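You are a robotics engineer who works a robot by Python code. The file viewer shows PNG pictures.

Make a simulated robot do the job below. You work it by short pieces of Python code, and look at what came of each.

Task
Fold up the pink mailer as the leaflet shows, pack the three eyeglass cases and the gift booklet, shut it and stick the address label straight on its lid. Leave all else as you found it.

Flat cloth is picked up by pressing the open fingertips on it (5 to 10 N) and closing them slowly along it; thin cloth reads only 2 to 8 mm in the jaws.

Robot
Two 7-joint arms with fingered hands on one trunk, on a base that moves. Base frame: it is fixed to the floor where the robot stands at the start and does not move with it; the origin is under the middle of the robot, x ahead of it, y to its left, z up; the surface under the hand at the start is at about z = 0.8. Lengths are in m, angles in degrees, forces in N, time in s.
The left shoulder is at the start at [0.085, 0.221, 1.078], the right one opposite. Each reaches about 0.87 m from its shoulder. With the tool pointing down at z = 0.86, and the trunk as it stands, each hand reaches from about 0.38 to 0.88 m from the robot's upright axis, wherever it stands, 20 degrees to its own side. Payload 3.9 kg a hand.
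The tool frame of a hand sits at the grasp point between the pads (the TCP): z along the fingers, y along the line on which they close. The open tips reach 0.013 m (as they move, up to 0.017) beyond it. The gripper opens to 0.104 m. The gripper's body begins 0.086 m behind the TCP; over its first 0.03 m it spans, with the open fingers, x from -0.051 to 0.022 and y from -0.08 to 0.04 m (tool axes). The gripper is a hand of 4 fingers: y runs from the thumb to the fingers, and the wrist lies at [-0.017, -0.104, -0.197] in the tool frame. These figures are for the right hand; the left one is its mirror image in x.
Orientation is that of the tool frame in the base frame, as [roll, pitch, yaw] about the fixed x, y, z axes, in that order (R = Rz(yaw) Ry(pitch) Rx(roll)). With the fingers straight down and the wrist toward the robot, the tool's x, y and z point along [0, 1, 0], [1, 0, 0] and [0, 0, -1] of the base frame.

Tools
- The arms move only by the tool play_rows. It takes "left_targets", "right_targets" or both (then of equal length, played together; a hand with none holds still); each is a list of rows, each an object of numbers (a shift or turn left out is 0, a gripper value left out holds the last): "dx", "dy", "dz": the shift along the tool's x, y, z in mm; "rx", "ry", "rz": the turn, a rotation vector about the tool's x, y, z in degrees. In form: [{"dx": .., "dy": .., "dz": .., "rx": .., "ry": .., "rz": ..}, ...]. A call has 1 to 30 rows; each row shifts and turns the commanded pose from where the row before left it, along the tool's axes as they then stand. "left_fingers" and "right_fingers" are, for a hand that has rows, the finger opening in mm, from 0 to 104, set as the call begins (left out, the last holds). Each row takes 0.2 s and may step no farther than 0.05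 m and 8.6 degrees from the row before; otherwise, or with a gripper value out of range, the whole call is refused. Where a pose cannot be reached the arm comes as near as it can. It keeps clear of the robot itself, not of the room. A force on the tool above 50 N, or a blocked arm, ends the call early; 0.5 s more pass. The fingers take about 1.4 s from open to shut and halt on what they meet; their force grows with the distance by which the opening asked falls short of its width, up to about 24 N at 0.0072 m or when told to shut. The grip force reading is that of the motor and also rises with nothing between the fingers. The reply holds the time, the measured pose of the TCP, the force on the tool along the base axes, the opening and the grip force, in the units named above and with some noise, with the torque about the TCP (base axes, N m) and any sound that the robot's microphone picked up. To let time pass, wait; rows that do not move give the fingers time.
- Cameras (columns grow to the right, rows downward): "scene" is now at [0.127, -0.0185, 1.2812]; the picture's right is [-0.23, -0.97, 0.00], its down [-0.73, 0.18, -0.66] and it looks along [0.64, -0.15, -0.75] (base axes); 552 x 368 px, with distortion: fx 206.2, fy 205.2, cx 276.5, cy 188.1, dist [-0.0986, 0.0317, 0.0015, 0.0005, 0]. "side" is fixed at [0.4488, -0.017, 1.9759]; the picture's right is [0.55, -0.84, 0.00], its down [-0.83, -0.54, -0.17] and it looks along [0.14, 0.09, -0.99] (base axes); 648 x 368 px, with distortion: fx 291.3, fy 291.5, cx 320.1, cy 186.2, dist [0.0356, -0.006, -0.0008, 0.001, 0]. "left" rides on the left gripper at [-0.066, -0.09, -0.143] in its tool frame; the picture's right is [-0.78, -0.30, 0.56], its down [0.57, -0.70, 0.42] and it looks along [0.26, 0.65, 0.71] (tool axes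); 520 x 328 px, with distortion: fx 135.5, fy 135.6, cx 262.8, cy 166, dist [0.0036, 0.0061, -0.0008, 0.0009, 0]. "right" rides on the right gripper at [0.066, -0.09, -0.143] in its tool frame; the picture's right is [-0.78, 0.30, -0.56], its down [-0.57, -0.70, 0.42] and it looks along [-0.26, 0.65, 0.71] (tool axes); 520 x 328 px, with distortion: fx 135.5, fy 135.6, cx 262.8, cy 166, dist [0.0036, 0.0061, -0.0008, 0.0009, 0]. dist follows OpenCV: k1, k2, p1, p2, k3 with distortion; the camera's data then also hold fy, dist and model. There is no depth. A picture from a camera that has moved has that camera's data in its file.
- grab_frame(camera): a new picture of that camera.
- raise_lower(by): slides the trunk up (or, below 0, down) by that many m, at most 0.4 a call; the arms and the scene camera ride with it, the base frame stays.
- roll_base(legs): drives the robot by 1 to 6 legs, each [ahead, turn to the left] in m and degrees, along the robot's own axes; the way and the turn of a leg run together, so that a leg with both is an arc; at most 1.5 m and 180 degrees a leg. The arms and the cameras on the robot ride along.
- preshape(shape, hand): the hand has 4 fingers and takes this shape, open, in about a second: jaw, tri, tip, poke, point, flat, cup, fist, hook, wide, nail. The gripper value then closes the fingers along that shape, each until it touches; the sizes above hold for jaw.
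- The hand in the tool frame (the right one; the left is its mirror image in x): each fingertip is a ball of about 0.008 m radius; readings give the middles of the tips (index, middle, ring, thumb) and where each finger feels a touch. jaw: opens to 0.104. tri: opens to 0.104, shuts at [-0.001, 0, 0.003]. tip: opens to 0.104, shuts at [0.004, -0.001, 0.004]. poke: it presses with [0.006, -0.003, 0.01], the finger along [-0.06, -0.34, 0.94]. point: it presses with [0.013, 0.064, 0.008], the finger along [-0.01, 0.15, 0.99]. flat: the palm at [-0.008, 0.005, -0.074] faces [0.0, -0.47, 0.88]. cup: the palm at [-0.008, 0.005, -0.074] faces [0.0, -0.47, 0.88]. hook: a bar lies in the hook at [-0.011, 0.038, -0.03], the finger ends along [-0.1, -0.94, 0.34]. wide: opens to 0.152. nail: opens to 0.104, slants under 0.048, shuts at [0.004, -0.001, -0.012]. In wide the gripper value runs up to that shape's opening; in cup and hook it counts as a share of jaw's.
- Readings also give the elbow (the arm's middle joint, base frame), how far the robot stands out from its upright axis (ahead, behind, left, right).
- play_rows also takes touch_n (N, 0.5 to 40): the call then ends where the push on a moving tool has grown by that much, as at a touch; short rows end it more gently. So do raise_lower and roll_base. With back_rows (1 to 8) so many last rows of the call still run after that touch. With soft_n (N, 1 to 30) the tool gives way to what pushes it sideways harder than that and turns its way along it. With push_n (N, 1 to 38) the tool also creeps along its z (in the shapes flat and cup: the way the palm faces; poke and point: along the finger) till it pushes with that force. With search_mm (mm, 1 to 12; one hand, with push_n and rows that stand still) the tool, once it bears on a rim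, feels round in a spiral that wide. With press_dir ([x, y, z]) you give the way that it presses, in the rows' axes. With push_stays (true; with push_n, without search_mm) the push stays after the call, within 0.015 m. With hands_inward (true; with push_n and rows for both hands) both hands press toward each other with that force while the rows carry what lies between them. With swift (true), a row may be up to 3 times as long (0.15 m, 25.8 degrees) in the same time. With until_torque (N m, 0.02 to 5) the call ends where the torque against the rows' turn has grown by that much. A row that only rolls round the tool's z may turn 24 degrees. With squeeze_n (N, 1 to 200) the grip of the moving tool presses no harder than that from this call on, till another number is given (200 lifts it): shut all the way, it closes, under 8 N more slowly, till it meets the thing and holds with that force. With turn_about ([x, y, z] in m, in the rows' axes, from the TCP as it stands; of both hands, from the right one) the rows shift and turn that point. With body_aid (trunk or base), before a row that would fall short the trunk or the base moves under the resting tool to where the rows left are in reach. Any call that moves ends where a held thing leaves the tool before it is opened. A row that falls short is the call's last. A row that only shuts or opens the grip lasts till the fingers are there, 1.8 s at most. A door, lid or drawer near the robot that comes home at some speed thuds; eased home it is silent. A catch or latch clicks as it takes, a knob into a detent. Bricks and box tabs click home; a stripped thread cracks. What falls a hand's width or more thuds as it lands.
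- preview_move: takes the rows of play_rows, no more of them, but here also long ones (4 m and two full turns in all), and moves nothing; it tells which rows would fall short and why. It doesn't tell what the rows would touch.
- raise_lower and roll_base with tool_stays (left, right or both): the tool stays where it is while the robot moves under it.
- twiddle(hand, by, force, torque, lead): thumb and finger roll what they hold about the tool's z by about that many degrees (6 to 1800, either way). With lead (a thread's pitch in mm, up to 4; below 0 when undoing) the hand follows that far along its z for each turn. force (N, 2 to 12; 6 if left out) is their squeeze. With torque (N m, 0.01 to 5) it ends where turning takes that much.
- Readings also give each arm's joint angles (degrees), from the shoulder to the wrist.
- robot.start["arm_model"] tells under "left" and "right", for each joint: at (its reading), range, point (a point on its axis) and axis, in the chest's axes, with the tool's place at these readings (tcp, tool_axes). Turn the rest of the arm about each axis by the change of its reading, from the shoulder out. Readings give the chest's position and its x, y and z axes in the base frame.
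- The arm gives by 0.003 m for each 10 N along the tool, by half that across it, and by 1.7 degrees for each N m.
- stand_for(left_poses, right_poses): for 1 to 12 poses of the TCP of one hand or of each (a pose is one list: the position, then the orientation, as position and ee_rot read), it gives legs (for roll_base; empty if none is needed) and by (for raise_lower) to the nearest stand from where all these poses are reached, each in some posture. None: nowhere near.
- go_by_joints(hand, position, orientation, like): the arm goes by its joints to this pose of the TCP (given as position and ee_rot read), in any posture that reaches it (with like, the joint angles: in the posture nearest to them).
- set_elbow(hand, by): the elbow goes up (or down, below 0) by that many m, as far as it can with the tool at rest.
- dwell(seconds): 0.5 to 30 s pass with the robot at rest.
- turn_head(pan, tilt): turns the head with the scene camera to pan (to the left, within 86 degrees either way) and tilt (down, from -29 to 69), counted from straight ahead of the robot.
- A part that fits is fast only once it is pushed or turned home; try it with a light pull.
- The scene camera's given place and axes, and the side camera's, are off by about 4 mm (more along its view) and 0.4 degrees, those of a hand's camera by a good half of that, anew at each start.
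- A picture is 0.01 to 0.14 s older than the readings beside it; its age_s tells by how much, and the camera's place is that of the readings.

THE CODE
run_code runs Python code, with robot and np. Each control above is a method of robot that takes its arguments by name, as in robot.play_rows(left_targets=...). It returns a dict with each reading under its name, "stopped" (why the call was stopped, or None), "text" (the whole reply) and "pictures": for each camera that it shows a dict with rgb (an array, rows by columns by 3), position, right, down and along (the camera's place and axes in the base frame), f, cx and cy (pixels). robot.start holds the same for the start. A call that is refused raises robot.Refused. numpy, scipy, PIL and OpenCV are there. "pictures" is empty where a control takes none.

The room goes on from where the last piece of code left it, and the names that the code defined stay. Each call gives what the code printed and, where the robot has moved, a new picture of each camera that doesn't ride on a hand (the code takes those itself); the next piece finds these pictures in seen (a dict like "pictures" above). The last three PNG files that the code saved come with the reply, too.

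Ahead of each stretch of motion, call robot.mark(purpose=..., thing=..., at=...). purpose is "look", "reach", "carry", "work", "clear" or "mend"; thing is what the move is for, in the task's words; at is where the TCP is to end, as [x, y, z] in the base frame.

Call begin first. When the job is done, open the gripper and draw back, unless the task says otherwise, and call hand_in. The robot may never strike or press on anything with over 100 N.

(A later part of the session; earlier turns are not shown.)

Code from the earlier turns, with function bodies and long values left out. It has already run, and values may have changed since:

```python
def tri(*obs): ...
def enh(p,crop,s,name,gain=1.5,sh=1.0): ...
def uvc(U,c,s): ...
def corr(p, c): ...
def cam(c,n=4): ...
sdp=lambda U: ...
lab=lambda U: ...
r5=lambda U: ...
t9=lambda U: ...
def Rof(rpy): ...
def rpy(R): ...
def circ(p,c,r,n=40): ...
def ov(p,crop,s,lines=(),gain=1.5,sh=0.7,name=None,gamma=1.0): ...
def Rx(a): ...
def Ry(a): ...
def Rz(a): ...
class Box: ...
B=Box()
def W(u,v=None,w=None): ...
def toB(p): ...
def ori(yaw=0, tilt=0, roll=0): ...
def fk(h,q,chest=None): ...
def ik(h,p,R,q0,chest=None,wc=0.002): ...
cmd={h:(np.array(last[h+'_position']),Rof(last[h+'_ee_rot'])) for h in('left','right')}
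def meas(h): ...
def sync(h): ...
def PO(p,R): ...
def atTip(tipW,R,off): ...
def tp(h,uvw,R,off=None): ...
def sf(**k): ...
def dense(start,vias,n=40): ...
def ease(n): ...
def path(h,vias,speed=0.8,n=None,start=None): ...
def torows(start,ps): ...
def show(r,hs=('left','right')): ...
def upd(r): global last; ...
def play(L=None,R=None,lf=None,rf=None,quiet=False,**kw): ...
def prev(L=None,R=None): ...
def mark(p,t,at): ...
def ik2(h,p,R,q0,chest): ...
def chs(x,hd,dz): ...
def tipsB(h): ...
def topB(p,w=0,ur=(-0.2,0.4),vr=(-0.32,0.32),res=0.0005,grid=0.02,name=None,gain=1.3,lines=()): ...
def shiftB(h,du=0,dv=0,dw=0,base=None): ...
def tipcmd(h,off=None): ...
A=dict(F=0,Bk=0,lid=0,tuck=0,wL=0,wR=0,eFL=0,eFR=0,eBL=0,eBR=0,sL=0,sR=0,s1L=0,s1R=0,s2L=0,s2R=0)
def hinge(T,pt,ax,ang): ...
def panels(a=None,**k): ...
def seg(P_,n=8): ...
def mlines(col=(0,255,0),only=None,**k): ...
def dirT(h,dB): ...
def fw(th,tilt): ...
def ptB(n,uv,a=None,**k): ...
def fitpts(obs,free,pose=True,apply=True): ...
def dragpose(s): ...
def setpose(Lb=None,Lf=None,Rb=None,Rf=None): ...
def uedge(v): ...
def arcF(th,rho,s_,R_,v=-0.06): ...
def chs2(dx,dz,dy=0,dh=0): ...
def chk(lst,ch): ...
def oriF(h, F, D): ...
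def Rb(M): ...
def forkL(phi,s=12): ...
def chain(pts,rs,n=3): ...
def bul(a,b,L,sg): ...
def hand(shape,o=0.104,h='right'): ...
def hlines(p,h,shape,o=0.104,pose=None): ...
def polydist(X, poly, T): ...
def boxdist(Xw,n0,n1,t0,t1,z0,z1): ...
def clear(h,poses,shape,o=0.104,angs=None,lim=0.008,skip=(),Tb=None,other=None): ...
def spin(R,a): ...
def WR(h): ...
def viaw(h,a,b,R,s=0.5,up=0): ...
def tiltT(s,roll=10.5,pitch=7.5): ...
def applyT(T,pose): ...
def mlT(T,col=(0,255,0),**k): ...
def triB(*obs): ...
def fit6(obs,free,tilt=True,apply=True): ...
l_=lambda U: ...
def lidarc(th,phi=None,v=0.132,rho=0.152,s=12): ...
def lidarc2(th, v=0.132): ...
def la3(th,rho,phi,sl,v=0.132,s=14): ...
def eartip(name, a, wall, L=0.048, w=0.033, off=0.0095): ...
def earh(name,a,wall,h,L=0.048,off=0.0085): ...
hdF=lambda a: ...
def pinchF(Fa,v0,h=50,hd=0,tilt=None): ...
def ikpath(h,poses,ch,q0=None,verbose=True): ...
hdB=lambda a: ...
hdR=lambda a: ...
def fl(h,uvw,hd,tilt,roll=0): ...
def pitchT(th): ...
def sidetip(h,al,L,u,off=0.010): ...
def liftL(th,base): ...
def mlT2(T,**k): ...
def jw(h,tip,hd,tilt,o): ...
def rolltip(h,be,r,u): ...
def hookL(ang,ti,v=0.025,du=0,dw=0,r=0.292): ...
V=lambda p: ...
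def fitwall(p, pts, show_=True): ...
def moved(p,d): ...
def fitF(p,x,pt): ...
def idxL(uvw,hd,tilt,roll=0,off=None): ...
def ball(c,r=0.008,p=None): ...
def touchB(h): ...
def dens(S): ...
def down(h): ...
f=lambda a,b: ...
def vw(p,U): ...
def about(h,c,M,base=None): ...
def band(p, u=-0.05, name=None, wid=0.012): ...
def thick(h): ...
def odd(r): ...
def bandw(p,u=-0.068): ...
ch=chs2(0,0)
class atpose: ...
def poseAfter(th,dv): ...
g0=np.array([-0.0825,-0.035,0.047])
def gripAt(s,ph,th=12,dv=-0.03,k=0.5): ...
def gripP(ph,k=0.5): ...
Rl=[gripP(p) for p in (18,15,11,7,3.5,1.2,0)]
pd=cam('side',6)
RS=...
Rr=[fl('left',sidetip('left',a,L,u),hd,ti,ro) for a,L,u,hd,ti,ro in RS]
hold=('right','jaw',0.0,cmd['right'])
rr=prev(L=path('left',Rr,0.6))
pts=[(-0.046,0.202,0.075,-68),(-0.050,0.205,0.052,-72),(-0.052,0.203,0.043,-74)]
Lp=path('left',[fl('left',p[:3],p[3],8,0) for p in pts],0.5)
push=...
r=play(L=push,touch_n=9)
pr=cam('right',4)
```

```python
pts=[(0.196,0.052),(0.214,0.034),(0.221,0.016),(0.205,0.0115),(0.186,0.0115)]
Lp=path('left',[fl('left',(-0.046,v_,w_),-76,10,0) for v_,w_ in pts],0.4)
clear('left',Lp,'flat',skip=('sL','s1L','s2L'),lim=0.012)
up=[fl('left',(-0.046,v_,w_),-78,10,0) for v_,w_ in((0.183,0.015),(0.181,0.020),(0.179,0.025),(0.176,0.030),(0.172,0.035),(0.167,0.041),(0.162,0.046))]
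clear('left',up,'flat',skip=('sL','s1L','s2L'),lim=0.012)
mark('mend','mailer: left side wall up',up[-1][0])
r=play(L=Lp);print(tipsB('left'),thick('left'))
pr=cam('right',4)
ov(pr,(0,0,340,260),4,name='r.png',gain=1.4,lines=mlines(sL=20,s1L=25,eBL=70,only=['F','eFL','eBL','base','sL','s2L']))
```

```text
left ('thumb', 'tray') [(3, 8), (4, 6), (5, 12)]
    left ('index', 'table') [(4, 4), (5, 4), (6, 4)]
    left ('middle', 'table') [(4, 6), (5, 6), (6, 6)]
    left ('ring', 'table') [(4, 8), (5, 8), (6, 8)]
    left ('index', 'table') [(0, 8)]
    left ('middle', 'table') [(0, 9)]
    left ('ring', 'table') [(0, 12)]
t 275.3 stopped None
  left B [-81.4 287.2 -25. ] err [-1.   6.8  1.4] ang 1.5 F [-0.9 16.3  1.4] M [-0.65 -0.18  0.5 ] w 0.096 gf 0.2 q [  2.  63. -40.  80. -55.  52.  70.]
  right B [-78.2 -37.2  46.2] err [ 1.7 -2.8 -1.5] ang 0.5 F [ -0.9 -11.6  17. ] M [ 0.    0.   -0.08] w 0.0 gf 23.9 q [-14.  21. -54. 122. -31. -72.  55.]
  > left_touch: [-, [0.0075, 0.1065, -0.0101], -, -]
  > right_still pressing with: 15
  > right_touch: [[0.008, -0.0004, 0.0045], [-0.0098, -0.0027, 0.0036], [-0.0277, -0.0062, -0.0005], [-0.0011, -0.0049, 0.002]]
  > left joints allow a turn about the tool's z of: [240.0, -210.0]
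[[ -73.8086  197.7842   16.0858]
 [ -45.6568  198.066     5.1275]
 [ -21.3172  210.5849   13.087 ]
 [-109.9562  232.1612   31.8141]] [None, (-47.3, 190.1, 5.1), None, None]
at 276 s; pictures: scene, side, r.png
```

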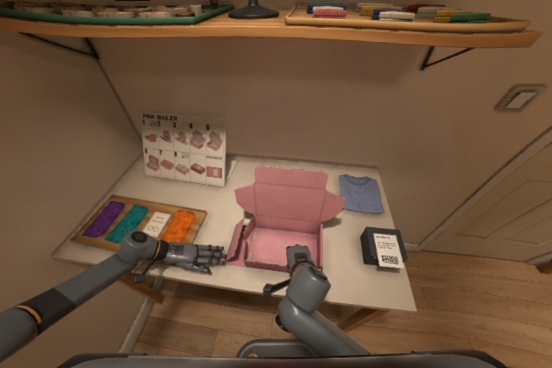

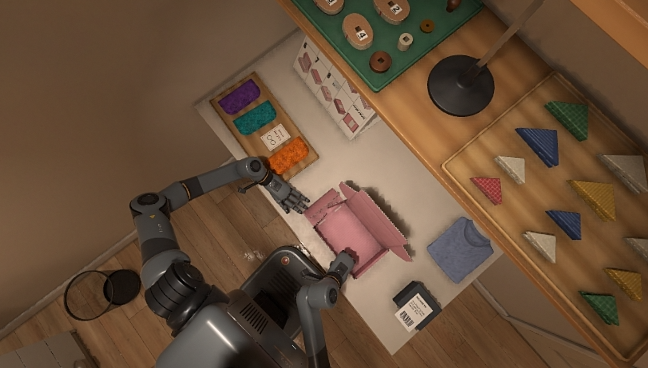

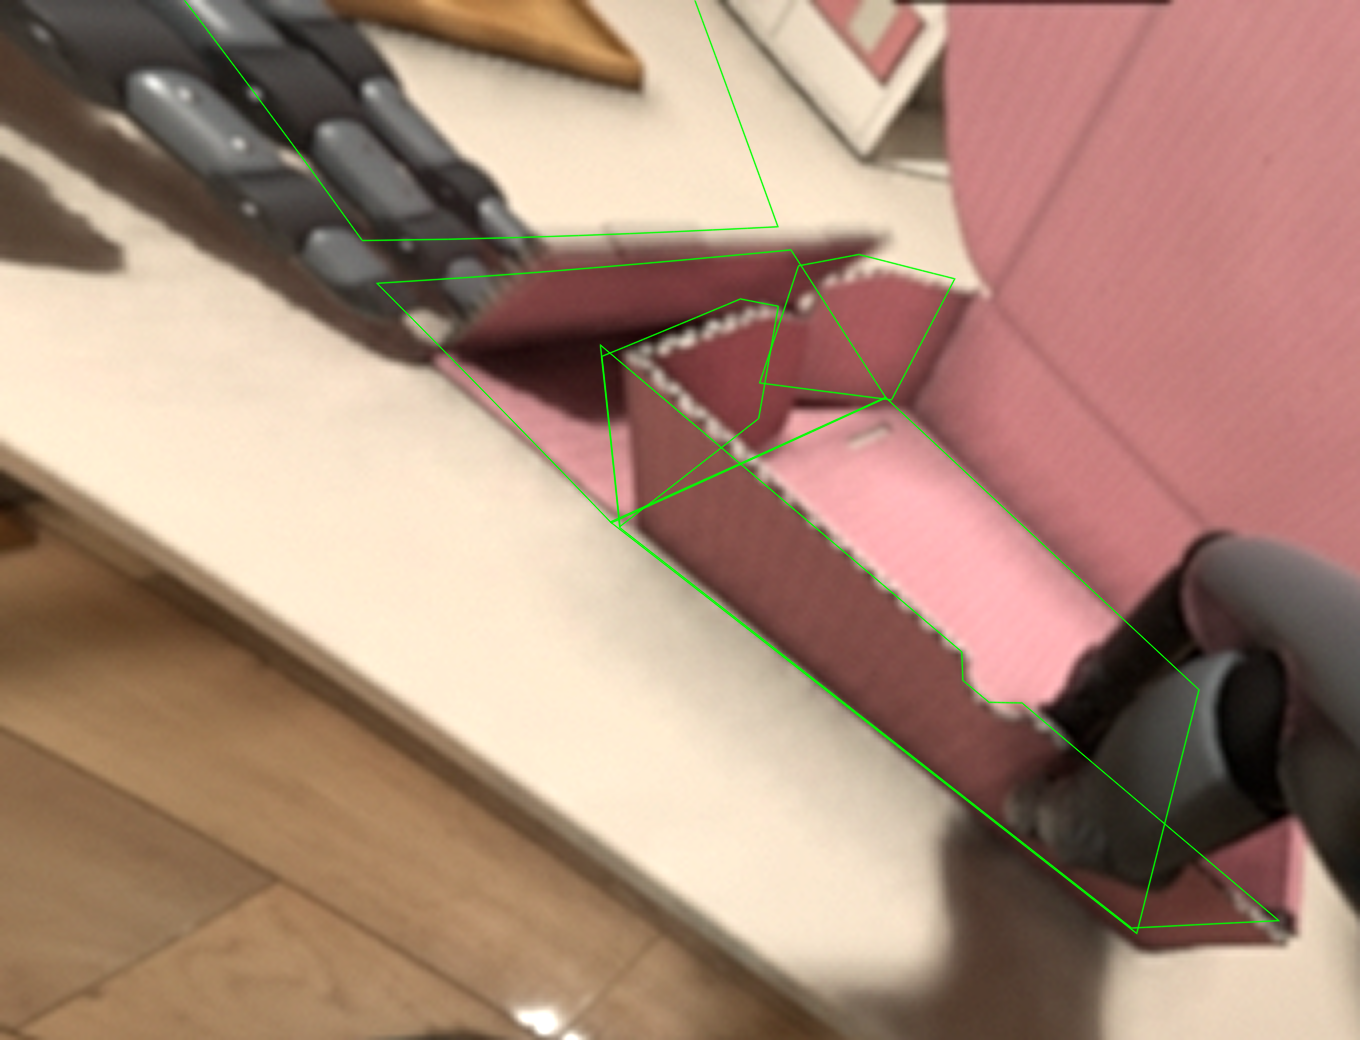

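```python
A.update(sL=2,s1L=50,s2L=0,eBL=69,eFL=81)
def earL(a,d=0.047,h=0.056,off=0.0095):
    a_=np.radians(a);u0=0.079+h*np.cos(np.radians(A['Bk']))
    return np.array([u0-d*np.sin(a_)+off*np.cos(a_),0.120+d*np.cos(a_)+off*np.sin(a_),h])
EB=[(55,-62,0),(69,-60,0),(90,-55,0),(115,-48,1),(138,-40,3),(156,-32,6),(168,-28,8)]
Pe=[tp('left',earL(a),ori(hd,ti,-4)) for a,hd,ti in EB]
clear('left',Pe,'point',angs=[dict(eBL=max(69,q[0])) for q in EB],lim=0.010,other=('right','jaw',0.0,cmd['right']))
_=ikpath('left',Pe,ch)
```

```text
    left ('index', 'eBL') [(1, 1), (2, 1), (3, 1), (4, 1), (5, 1), (6, 1)]
    left ('thumb', 'eFL') [(4, 9), (5, 9)]
    0 [ 45.  68. -77.  85. -55.  37. 110.] 0.0
    1 [ 47.  70. -80.  88. -56.  33. 114.] 0.0
    2 [ 53.  71. -89.  94. -56.  24. 122.] 0.0
    3 [  71.   70. -115.  102.  -35.    5.  115.] 0.0
    4 [ 12.  54. -46. 119.  43. -44.  10.] 0.0
    5 [ 18.  58. -59. 118.  24. -36.  37.] 0.0
    6 [ 17.  56. -59. 117.  15. -36.  46.] 0.0
at 276 s; pictures: none, as the robot has not moved
```

```python
pre=shiftB('left',0,0.004,0.042,base=Pe[0])
vias=[fl('left',(-0.046,0.225,0.014),-76,10,0),fl('left',(-0.046,0.262,0.034),-75,9,0),fl('left',(-0.03,0.255,0.095),-70,6,-2),pre]
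Lp=path('left',vias,0.8)
clear('left',Lp,'flat',lim=0.010,other=('right','jaw',0.0,cmd['right']))
Lq=path('left',Pe,0.45,start=pre);print(len(Lp),len(Lq))
rr=prev(L=Lp+Lq)
if 'every row is in reach' in rr['text']:
    mark('mend','mailer: left back ear',pre[0])
    r=play(L=Lp)
    r=upd(robot.preshape(shape='point',hand='left'))
    pr=cam('right',4);pd=cam('side',6)
    ov(pr,(0,0,340,260),4,name='r.png',gain=1.4,lines=mlines(only=['F','eFL','eBL','base','sL','s2L']))
    topB(pd,0,(-0.14,0.14),(-0.16,0.32),0.0004,gain=1.4,name='d.png')
```

```text
left ('index', 'table') [(0, 5), (1, 7)]
    left ('index', 'sL') [(0, 4)]
    left ('index', 's1L') [(0, -4)]
    left ('index', 's2L') [(0, -6)]
    left ('middle', 'table') [(0, 6), (1, 8)]
    left ('middle', 'sL') [(0, 1)]
    left ('middle', 's1L') [(0, -6)]
    left ('middle', 's2L') [(0, -8), (1, 8), (3, 10)]
    left ('ring', 'table') [(0, 8)]
    left ('ring', 's1L') [(0, 5)]
    left ('ring', 's2L') [(0, -1)]
    left ('thumb', 'tray') [(0, 9), (1, 1)]
    left ('middle', 'wL') [(9, -1), (10, -8)]
    left ('ring', 'wL') [(9, 1), (10, 2)]
11 13
every row is in reach
left fingertips at the last pose, as now bent (base frame): [[0.614, -0.073, 0.887], [0.647, -0.066, 0.898], [0.651, -0.034, 0.88], [0.567, -0.063, 0.906]]
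t 279.4 stopped None
  left B [ 32.  220.8  96. ] err [-1.8  0.6 -1.1] ang 0.3 F [-2.   1.   1.2] M [-0.11 -0.06 -0.09] w 0.096 gf 0.0 q [ 30.  66. -48.  88. -75.  51. 121.]
  right B [-79.1 -36.9  46.3] err [ 0.8 -2.4 -1.4] ang 0.2 F [ 1.6 -4.8 14.3] M [-0.   -0.02 -0.14] w 0.0 gf 23.8 q [-14.  21. -54. 122. -31. -72.  56.]
  > left_touch: [-, [0.016, 0.1131, -0.0169], [0.0316, 0.0931, -0.0273], -]
  > right_still pressing with: 15
  > right_touch: [[0.0088, -0.0004, 0.0048], [-0.0094, -0.0039, 0.0032], [-0.0284, -0.0078, -0.0012], [-0.0011, -0.005, 0.0019]]
  > left joints allow a turn about the tool's z of: [310.0, -30.0]
at 280 s; pictures: scene, side, r.png, d.png
```

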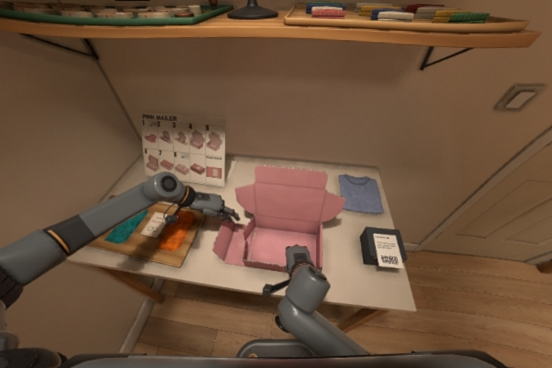

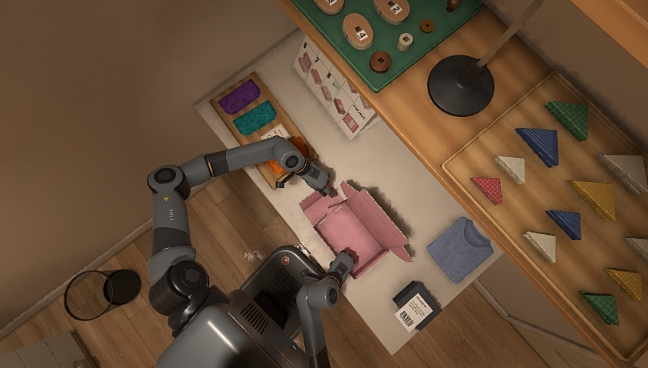

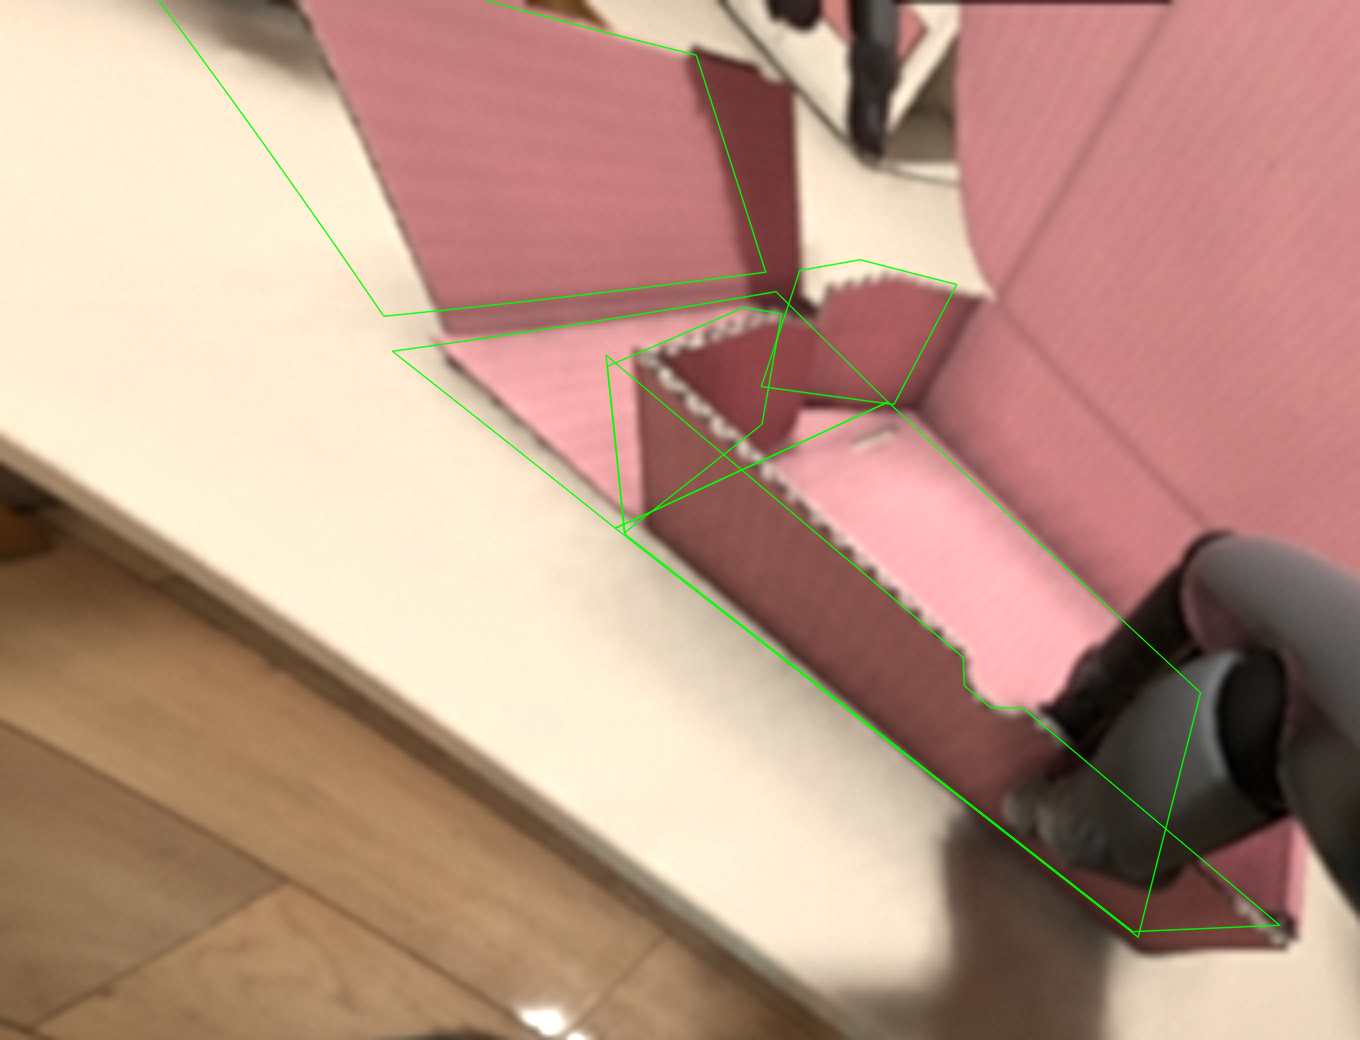

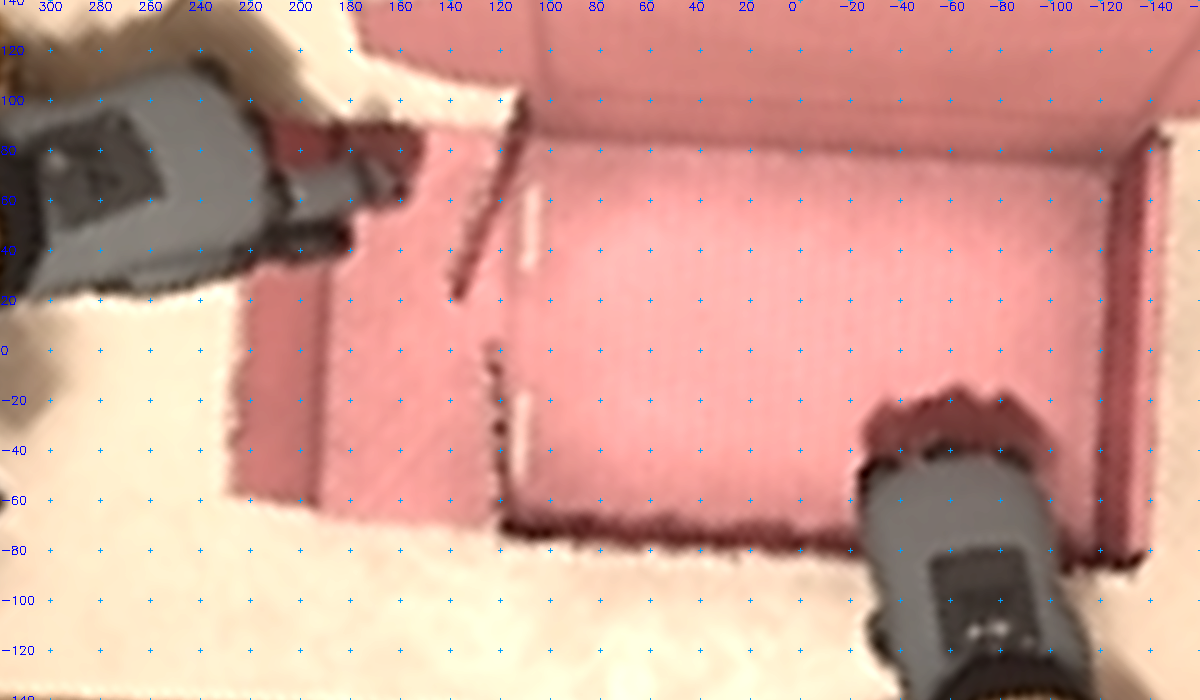

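```python
setpose(Lb=(49.3,106.6),Lf=(-34.3,110.2))
A.update(sL=2,s1L=66,s2L=2)
_clear=clear
import io,contextlib
def clr(*a,**k):
    b=io.StringIO()
    with contextlib.redirect_stdout(b): _clear(*a,**k)
    s=b.getvalue();print(s,end='');return s
EB=[(56,-62,0),(69,-60,0),(90,-55,0),(115,-48,1),(138,-40,3),(156,-32,6),(169,-28,8)]
Pe=[tp('left',earL(a),ori(hd,ti,-4)) for a,hd,ti in EB]
Lq=path('left',Pe,0.45)
s=clr('left',Lq,'point',lim=0.006,skip=('eBL',),other=('right','jaw',0.0,cmd['right']))
rr=prev(L=Lq)
if 'every row is in reach' in rr['text'] and 'clear' in s:
    mark('mend','mailer: left back ear in',Lq[-1][0])
    r=play(L=Lq+[Lq[-1]]*2)
    print(tipsB('left')[0],thick('left'))
    pr=cam('right',4);pd=cam('side',6)
    ov(pr,(60,0,340,200),5,name='r.png',gain=1.4,lines=mlines(eBL=169,only=['F','eFL','eBL','base','sL','s2L']))
```

```text
shift [ 2.4879 -7.9921] -2.465758994997771 now [ 0.5116 -0.1176  0.803 ] -17.78554698679759 n 0.5232812532301122 t 0.04199624484739219
    left ('middle', 's2L') [(2, 4)]
    left ('ring', 's2L') [(2, 1), (3, 3)]
    left ('thumb', 's2L') [(2, 3)]
every row is in reach
left fingertips at the last pose, as now bent (base frame): [[0.6, -0.068, 0.861], [0.564, 0.008, 0.9], [0.574, 0.024, 0.901], [0.575, -0.054, 0.876]]
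at 280 s; pictures: scene, side
```

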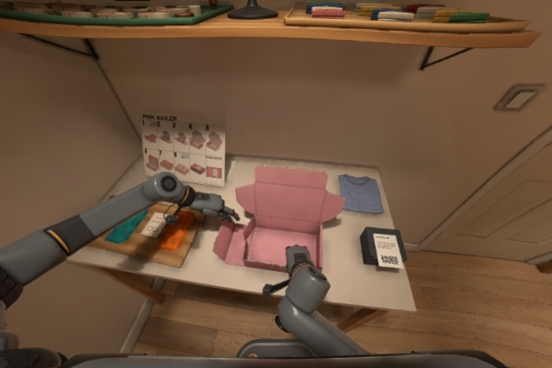

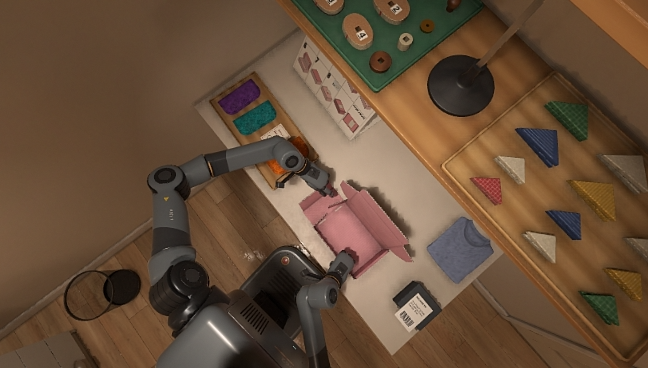

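```python
EB=[(58,-62,-5,0.063),(69,-60,-4,0.061),(90,-55,-2,0.058),(115,-48,1,0.056),(138,-40,3,0.056),(156,-32,6,0.056),(169,-28,8,0.056)]
Pe=[tp('left',earL(a,h=h),ori(hd,ti,-4)) for a,hd,ti,h in EB]
Lq=path('left',Pe,0.45)
s=clr('left',Lq,'point',lim=0.006,skip=('eBL',),other=('right','jaw',0.0,cmd['right']))
rr=prev(L=Lq)
if 'every row is in reach' in rr['text'] and 'clear' in s:
    mark('mend','mailer: left back ear in',Lq[-1][0])
    r=play(L=Lq+[Lq[-1]]*2)
    print(tipsB('left')[0],thick('left'))
    pr=cam('right',4);pd=cam('side',6)
    ov(pr,(60,0,340,200),5,name='r.png',gain=1.4,lines=mlines(eBL=169,only=['F','eFL','eBL','base','sL','s2L']))
```

```text
left clear
every row is in reach
left fingertips at the last pose, as now bent (base frame): [[0.6, -0.068, 0.861], [0.564, 0.008, 0.9], [0.574, 0.024, 0.901], [0.575, -0.054, 0.876]]
t 284.6 stopped None
  left B [ 15.9 115.   46.6] err [-1.5 -0.8  0.2] ang 0.2 F [-0.3 -0.4 -0.4] M [-0.02 -0.07 -0.01] w 0.0958 gf 0.0 q [   6.   40.  -27.  104. -133.   44.  172.]
  right B [-80.3 -32.3  46.2] err [ 0.8 -2.3 -1.5] ang 0.1 F [ 1.6 -4.1 14. ] M [ 0.04 -0.04 -0.1 ] w 0.0 gf 23.9 q [-14.  21. -54. 122. -31. -72.  55.]
  > left_mean force: [-0.4, 0.34, 0.2]
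  > left_touch: [[-0.0077, 0.0686, 0.0052], -, -, -]
  > right_mean force: [0.01, -4.2, 13.77]
  > right_still pressing with: 15
  > right_touch: [[0.008, -0.0003, 0.005], [-0.0099, -0.0041, 0.0029], [-0.0278, -0.0067, -0.0008], [-0.0012, -0.0049, 0.0024]]
  > left joints allow a turn about the tool's z of: [360.0, -20.0]
[64.657  75.3556 56.0253] [(73.1, 76.3, 51.8), None, None, None]
at 285 s; pictures: scene, side, r.png
```

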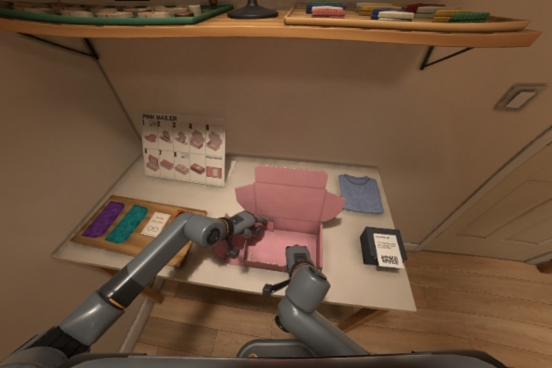

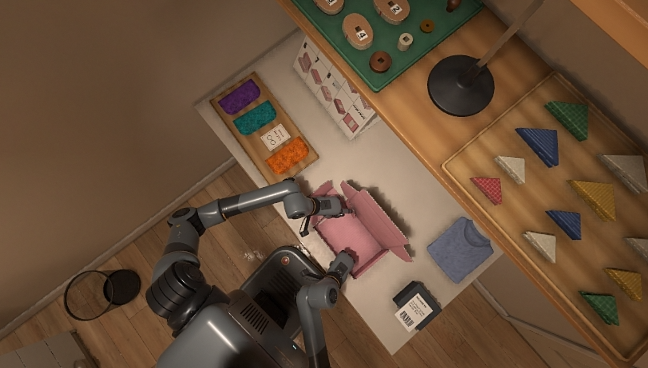

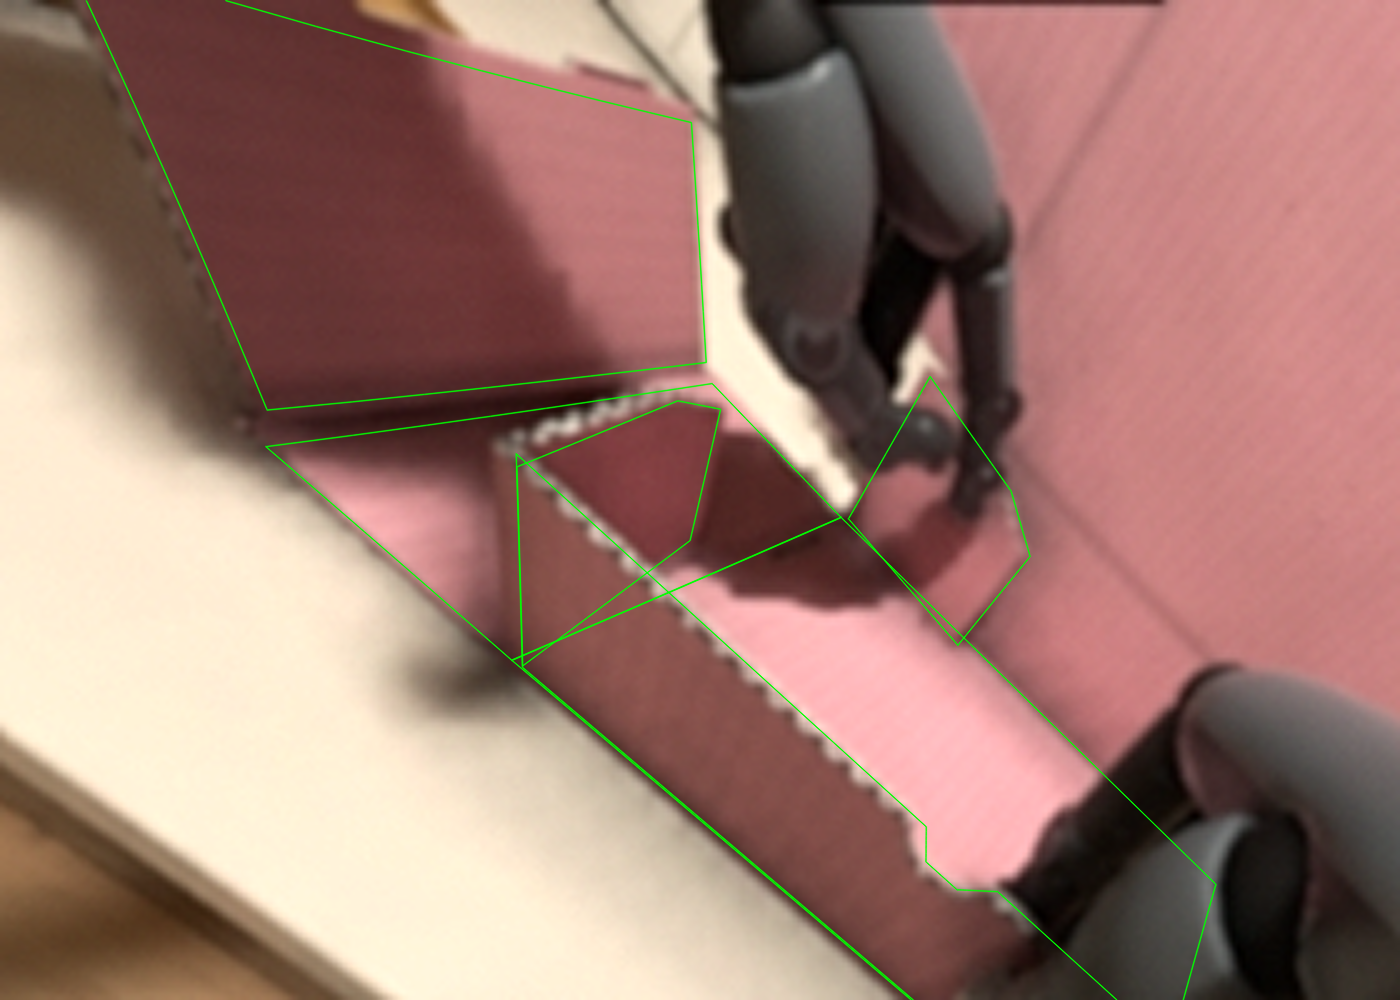

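```python
def flapP(al,ph,ti,r=0.016,u=-0.033,hd=-93):
    a=np.radians(al);p=np.radians(ph)
    return (W(u,0.1225+0.0725*np.cos(a)+r*np.cos(p),-0.001+0.0725*np.sin(a)+r*np.sin(p)),ori(hd,ti))
pre=flapP(2,70,20,r=0.112)
vias=[tp('left',earL(150,h=0.060),ori(-34,6,-4)),tp('left',earL(120,h=0.074),ori(-45,6,-3)),tp('left',(0.022,0.135,0.105),ori(-62,11,-2)),pre]
Lp=path('left',vias,0.8)
s=clr('left',Lp,'point',lim=0.006,skip=('eBL',),other=('right','jaw',0.0,cmd['right']))
s2=clr('left',[pre],'jaw',0.104,lim=0.01)
PU=[flapP(al,70+33*al/91,20-15*al/91) for al in (2,10,22,36,50,63,75,84,91)]
clr('left',PU,'jaw',0.0,lim=0.008,skip=('sL','s1L','s2L'),angs=dict(eBL=86),other=('right','jaw',0.0,cmd['right']))
rr=prev(L=Lp+path('left',[PU[0]],start=pre)+PU)
if 'every row is in reach' in rr['text'] and 'clear' in s and 'clear' in s2:
    mark('reach','mailer: left inner flap',PU[0][0])
    r=play(L=Lp)
    r=upd(robot.preshape(shape='jaw',hand='left'))
    pr=cam('right',4);pd=cam('side',6);pl=cam('left',4)
    A['eBL']=86
    ov(pr,(60,0,340,200),5,name='r.png',gain=1.4,lines=mlines(only=['F','eFL','eBL','base','sL','s2L']))
    ov(pl,(150,30,450,260),4,name='l.png',gain=1.4,lines=mlines(only=['F','eFL','eBL','base','sL','s2L']))
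    topB(pd,0,(-0.14,0.14),(-0.16,0.32),0.0004,gain=1.4,name='d.png')
```

```text
left clear
    left clear
    left ('thumb', 'table') [(0, 7)]
    left ('index', 'eFL') [(6, 5), (7, 8)]
    left ('middle', 'eFL') [(6, 7)]
    left ('thumb', 'eFL') [(7, 7), (8, 6)]
every row is in reach
left fingertips at the last pose, as now bent (base frame): [[0.481, -0.049, 0.894], [0.53, 0.012, 0.945], [0.549, 0.008, 0.95], [0.488, -0.014, 0.918]]
t 287.2 stopped None
  left B [-35.7 235.2 105.4] err [-2.7  1.9 -1.4] ang 0.5 F [ 0.2 -0.6 -0.1] M [ 0.02 -0.    0.02] w 0.0958 gf 0.1 q [ 14.  49. -22.  77. -71.  86.  79.]
  right B [-80.2 -32.1  45.9] err [ 0.9 -2.1 -1.8] ang 0.1 F [ 1.8 -3.  13.4] M [ 0.04 -0.05 -0.15] w 0.0 gf 24.1 q [-14.  21. -54. 122. -31. -72.  56.]
  > right_still pressing with: 15
  > right_touch: [[0.0088, -0.0009, 0.0048], [-0.0105, -0.0033, 0.0028], [-0.0282, -0.0068, -0.0014], [-0.0009, -0.0051, 0.0022]]
  > left joints allow a turn about the tool's z of: [260.0, -80.0]
at 288 s; pictures: scene, side, r.png, l.png, d.png
```

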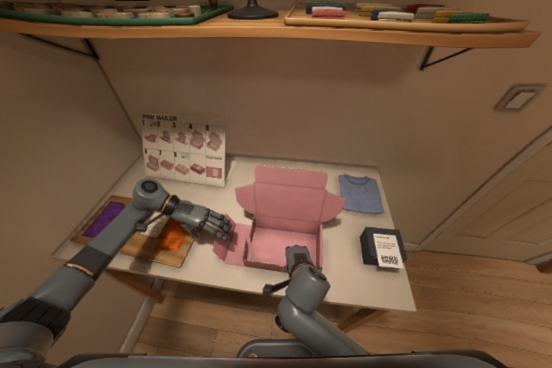

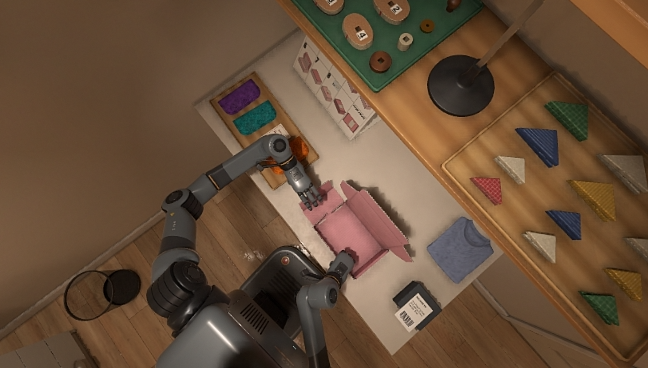

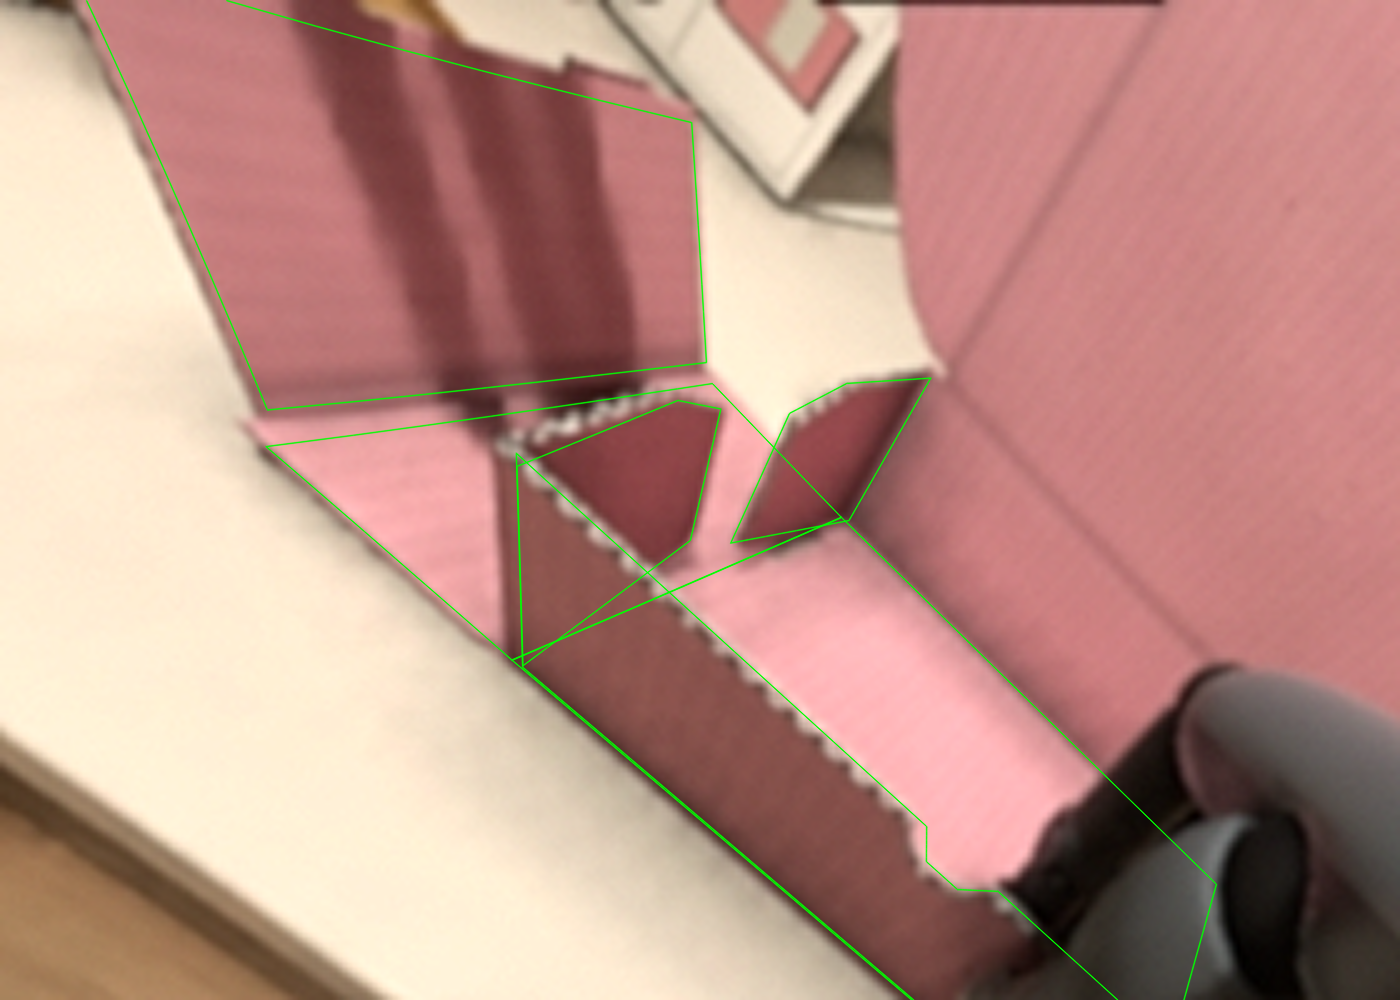

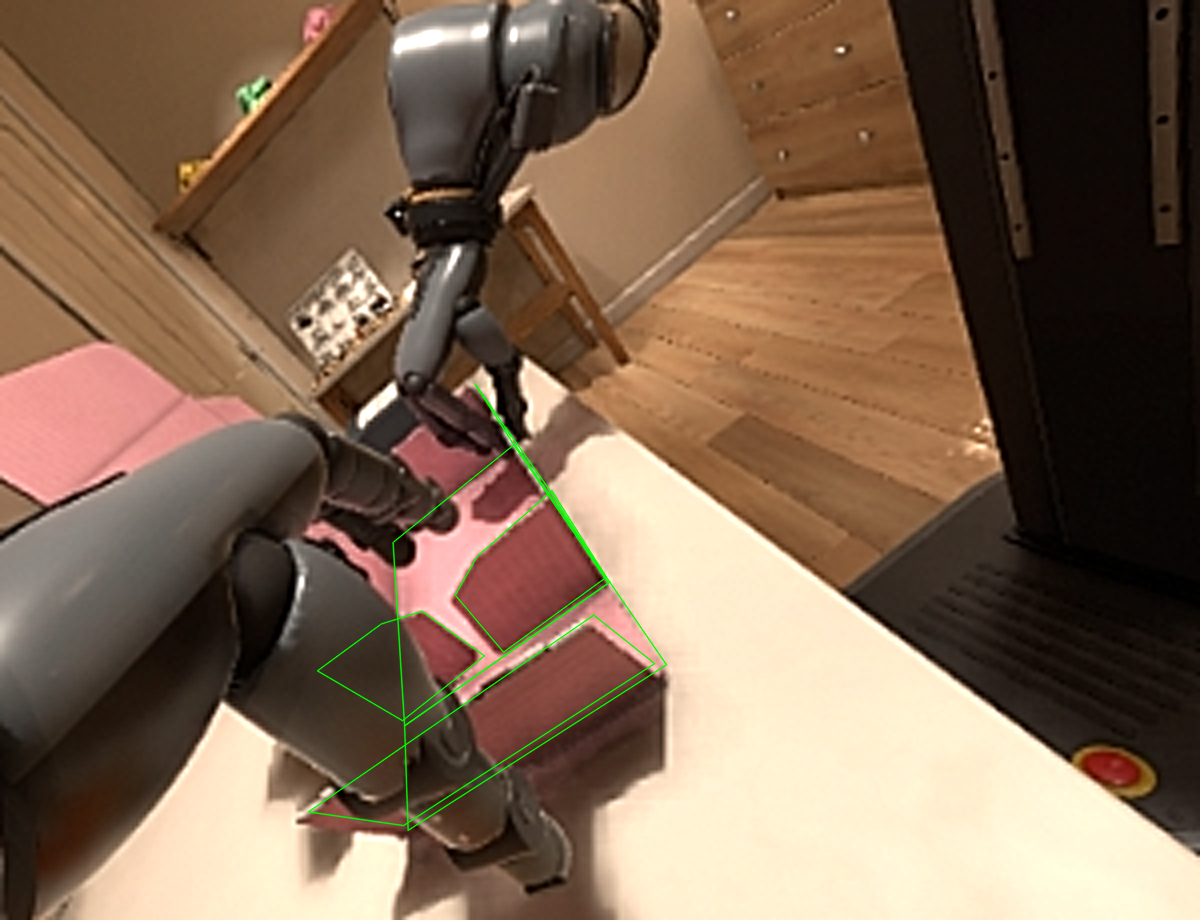

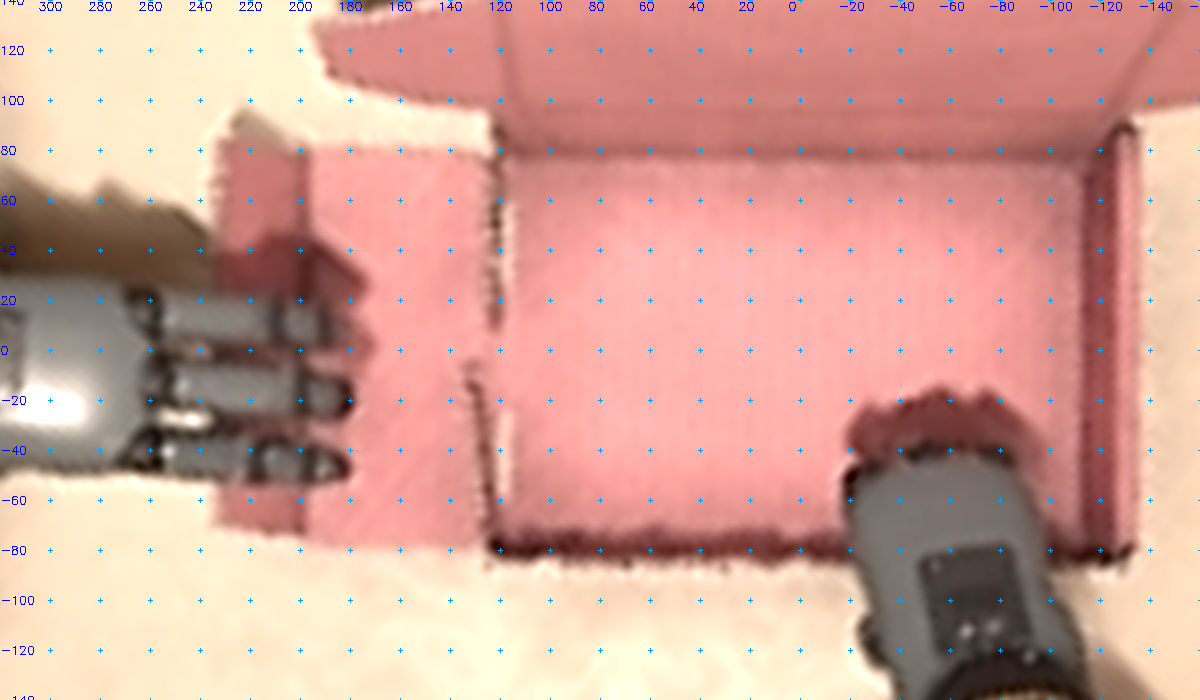

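```python
B.c=W(0,0.0015,0);A.update(eBL=89,eFL=82)
PU=[flapP(al,70+33*al/91,20-15*al/91,r=0.019) for al in (2,10,22,36,50,63,75,84,90)]
Lp=path('left',[PU[0]],n=6)
mark('reach','mailer: left inner flap',PU[0][0])
r=play(L=Lp,lf=22,quiet=True);print(tipsB('left'),r['stopped'])
if not r['stopped'] and np.linalg.norm(r['left_force'])<3:
    r=play(L=[PU[0]]*3,lf=0,squeeze_n=14);print(thick('left'))
    if not r['stopped']:
        Lp=path('left',PU[1:],0.35);print(len(Lp))
        mark('work','mailer: left side wall up',PU[-1][0])
        r=play(L=Lp);print(thick('left'))
pr=cam('right',4);pd=cam('side',6);pl=cam('left',4)
k=dict(sL=90,s1L=13,s2L=0,eFL=90)
ov(pr,(60,0,340,200),5,name='r.png',gain=1.4,lines=mlines(only=['F','eFL','eBL','base','sL','s2L'],**k))
ov(pl,(150,60,400,280),5,name='l.png',gain=1.4,lines=mlines(only=['F','sL','s2L'],**k))
```

```text
[[-42.754  182.7413  21.8457]
 [-23.7096 181.1786  22.3023]
 [ -3.018  182.5671  25.6097]
 [-32.4142 224.0822   7.8203]] None
t 292.2 stopped None
  left B [-33.3 201.   19.6] err [-0.3 -0.2  0.1] ang 0.2 F [ 1.1 -1.5 -1. ] M [-0.04 -0.05 -0.1 ] w 0.0 gf 14.0 q [ 15.  41. -28.  67. -75.  81.  71.]
  right B [-79.8 -32.8  45.6] err [ 1.3 -1.2 -2.1] ang 0.1 F [-1.2 -3.7 14.8] M [-0.06 -0.02 -0.1 ] w 0.0 gf 24.1 q [-14.  21. -54. 122. -31. -72.  56.]
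  > left_mean force: [-0.17, -0.3, 0.19]
  > left_touch: [[-0.007, -0.0001, 0.0036], [0.0112, -0.0009, 0.0056], [0.0289, -0.0029, 0.0013], [0.0, -0.0042, 0.0016]]
  > right_mean force: [0.0, -3.1, 13.77]
  > right_still pressing with: 15
  > right_touch: [[0.008, 0.0, 0.0048], [-0.0097, -0.0033, 0.0027], [-0.0278, -0.0064, -0.0015], [-0.0021, -0.0044, 0.0018]]
  > left joints allow a turn about the tool's z of: [360.0, -80.0]
[(-40.3, 200.3, 16.2), (-22.1, 199.4, 14.1), (-4.3, 201.8, 17.5), (-33.1, 204.4, 16.7)]
8
t 294.3 stopped None
  left B [-32.6 117.7  88.3] err [ 0.4 -0.7 -1.7] ang 0.2 F [-1.4  2.6 -5.1] M [ 0.04  0.02 -0.14] w 0.0 gf 13.9 q [ 21.  44. -34.  92. -90.  74. 102.]
  right B [-79.6 -32.5  45.4] err [ 1.6 -1.  -2.3] ang 0.1 F [-0.  -3.5 13.8] M [-0.01 -0.06 -0.14] w 0.0 gf 24.2 q [-14.  21. -54. 122. -31. -72.  56.]
  > left_touch: [[-0.0073, 0.0, 0.0017], [0.0103, -0.0003, 0.0032], [0.0295, -0.0012, -0.0002], [0.0005, -0.0036, 0.0034]]
  > right_still pressing with: 15
  > right_touch: [[0.008, -0.0004, 0.0052], [-0.0103, -0.0037, 0.0034], [-0.0282, -0.0068, -0.0002], [-0.0015, -0.0053, 0.0013]]
  > left joints allow a turn about the tool's z of: [360.0, -80.0]
[(-39.9, 117.9, 86.6), (-22.3, 117.1, 85.1), (-3.1, 117.3, 88.4), (-31.9, 120.9, 84.6)]
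at 294 s; pictures: scene, side, r.png, l.png
```

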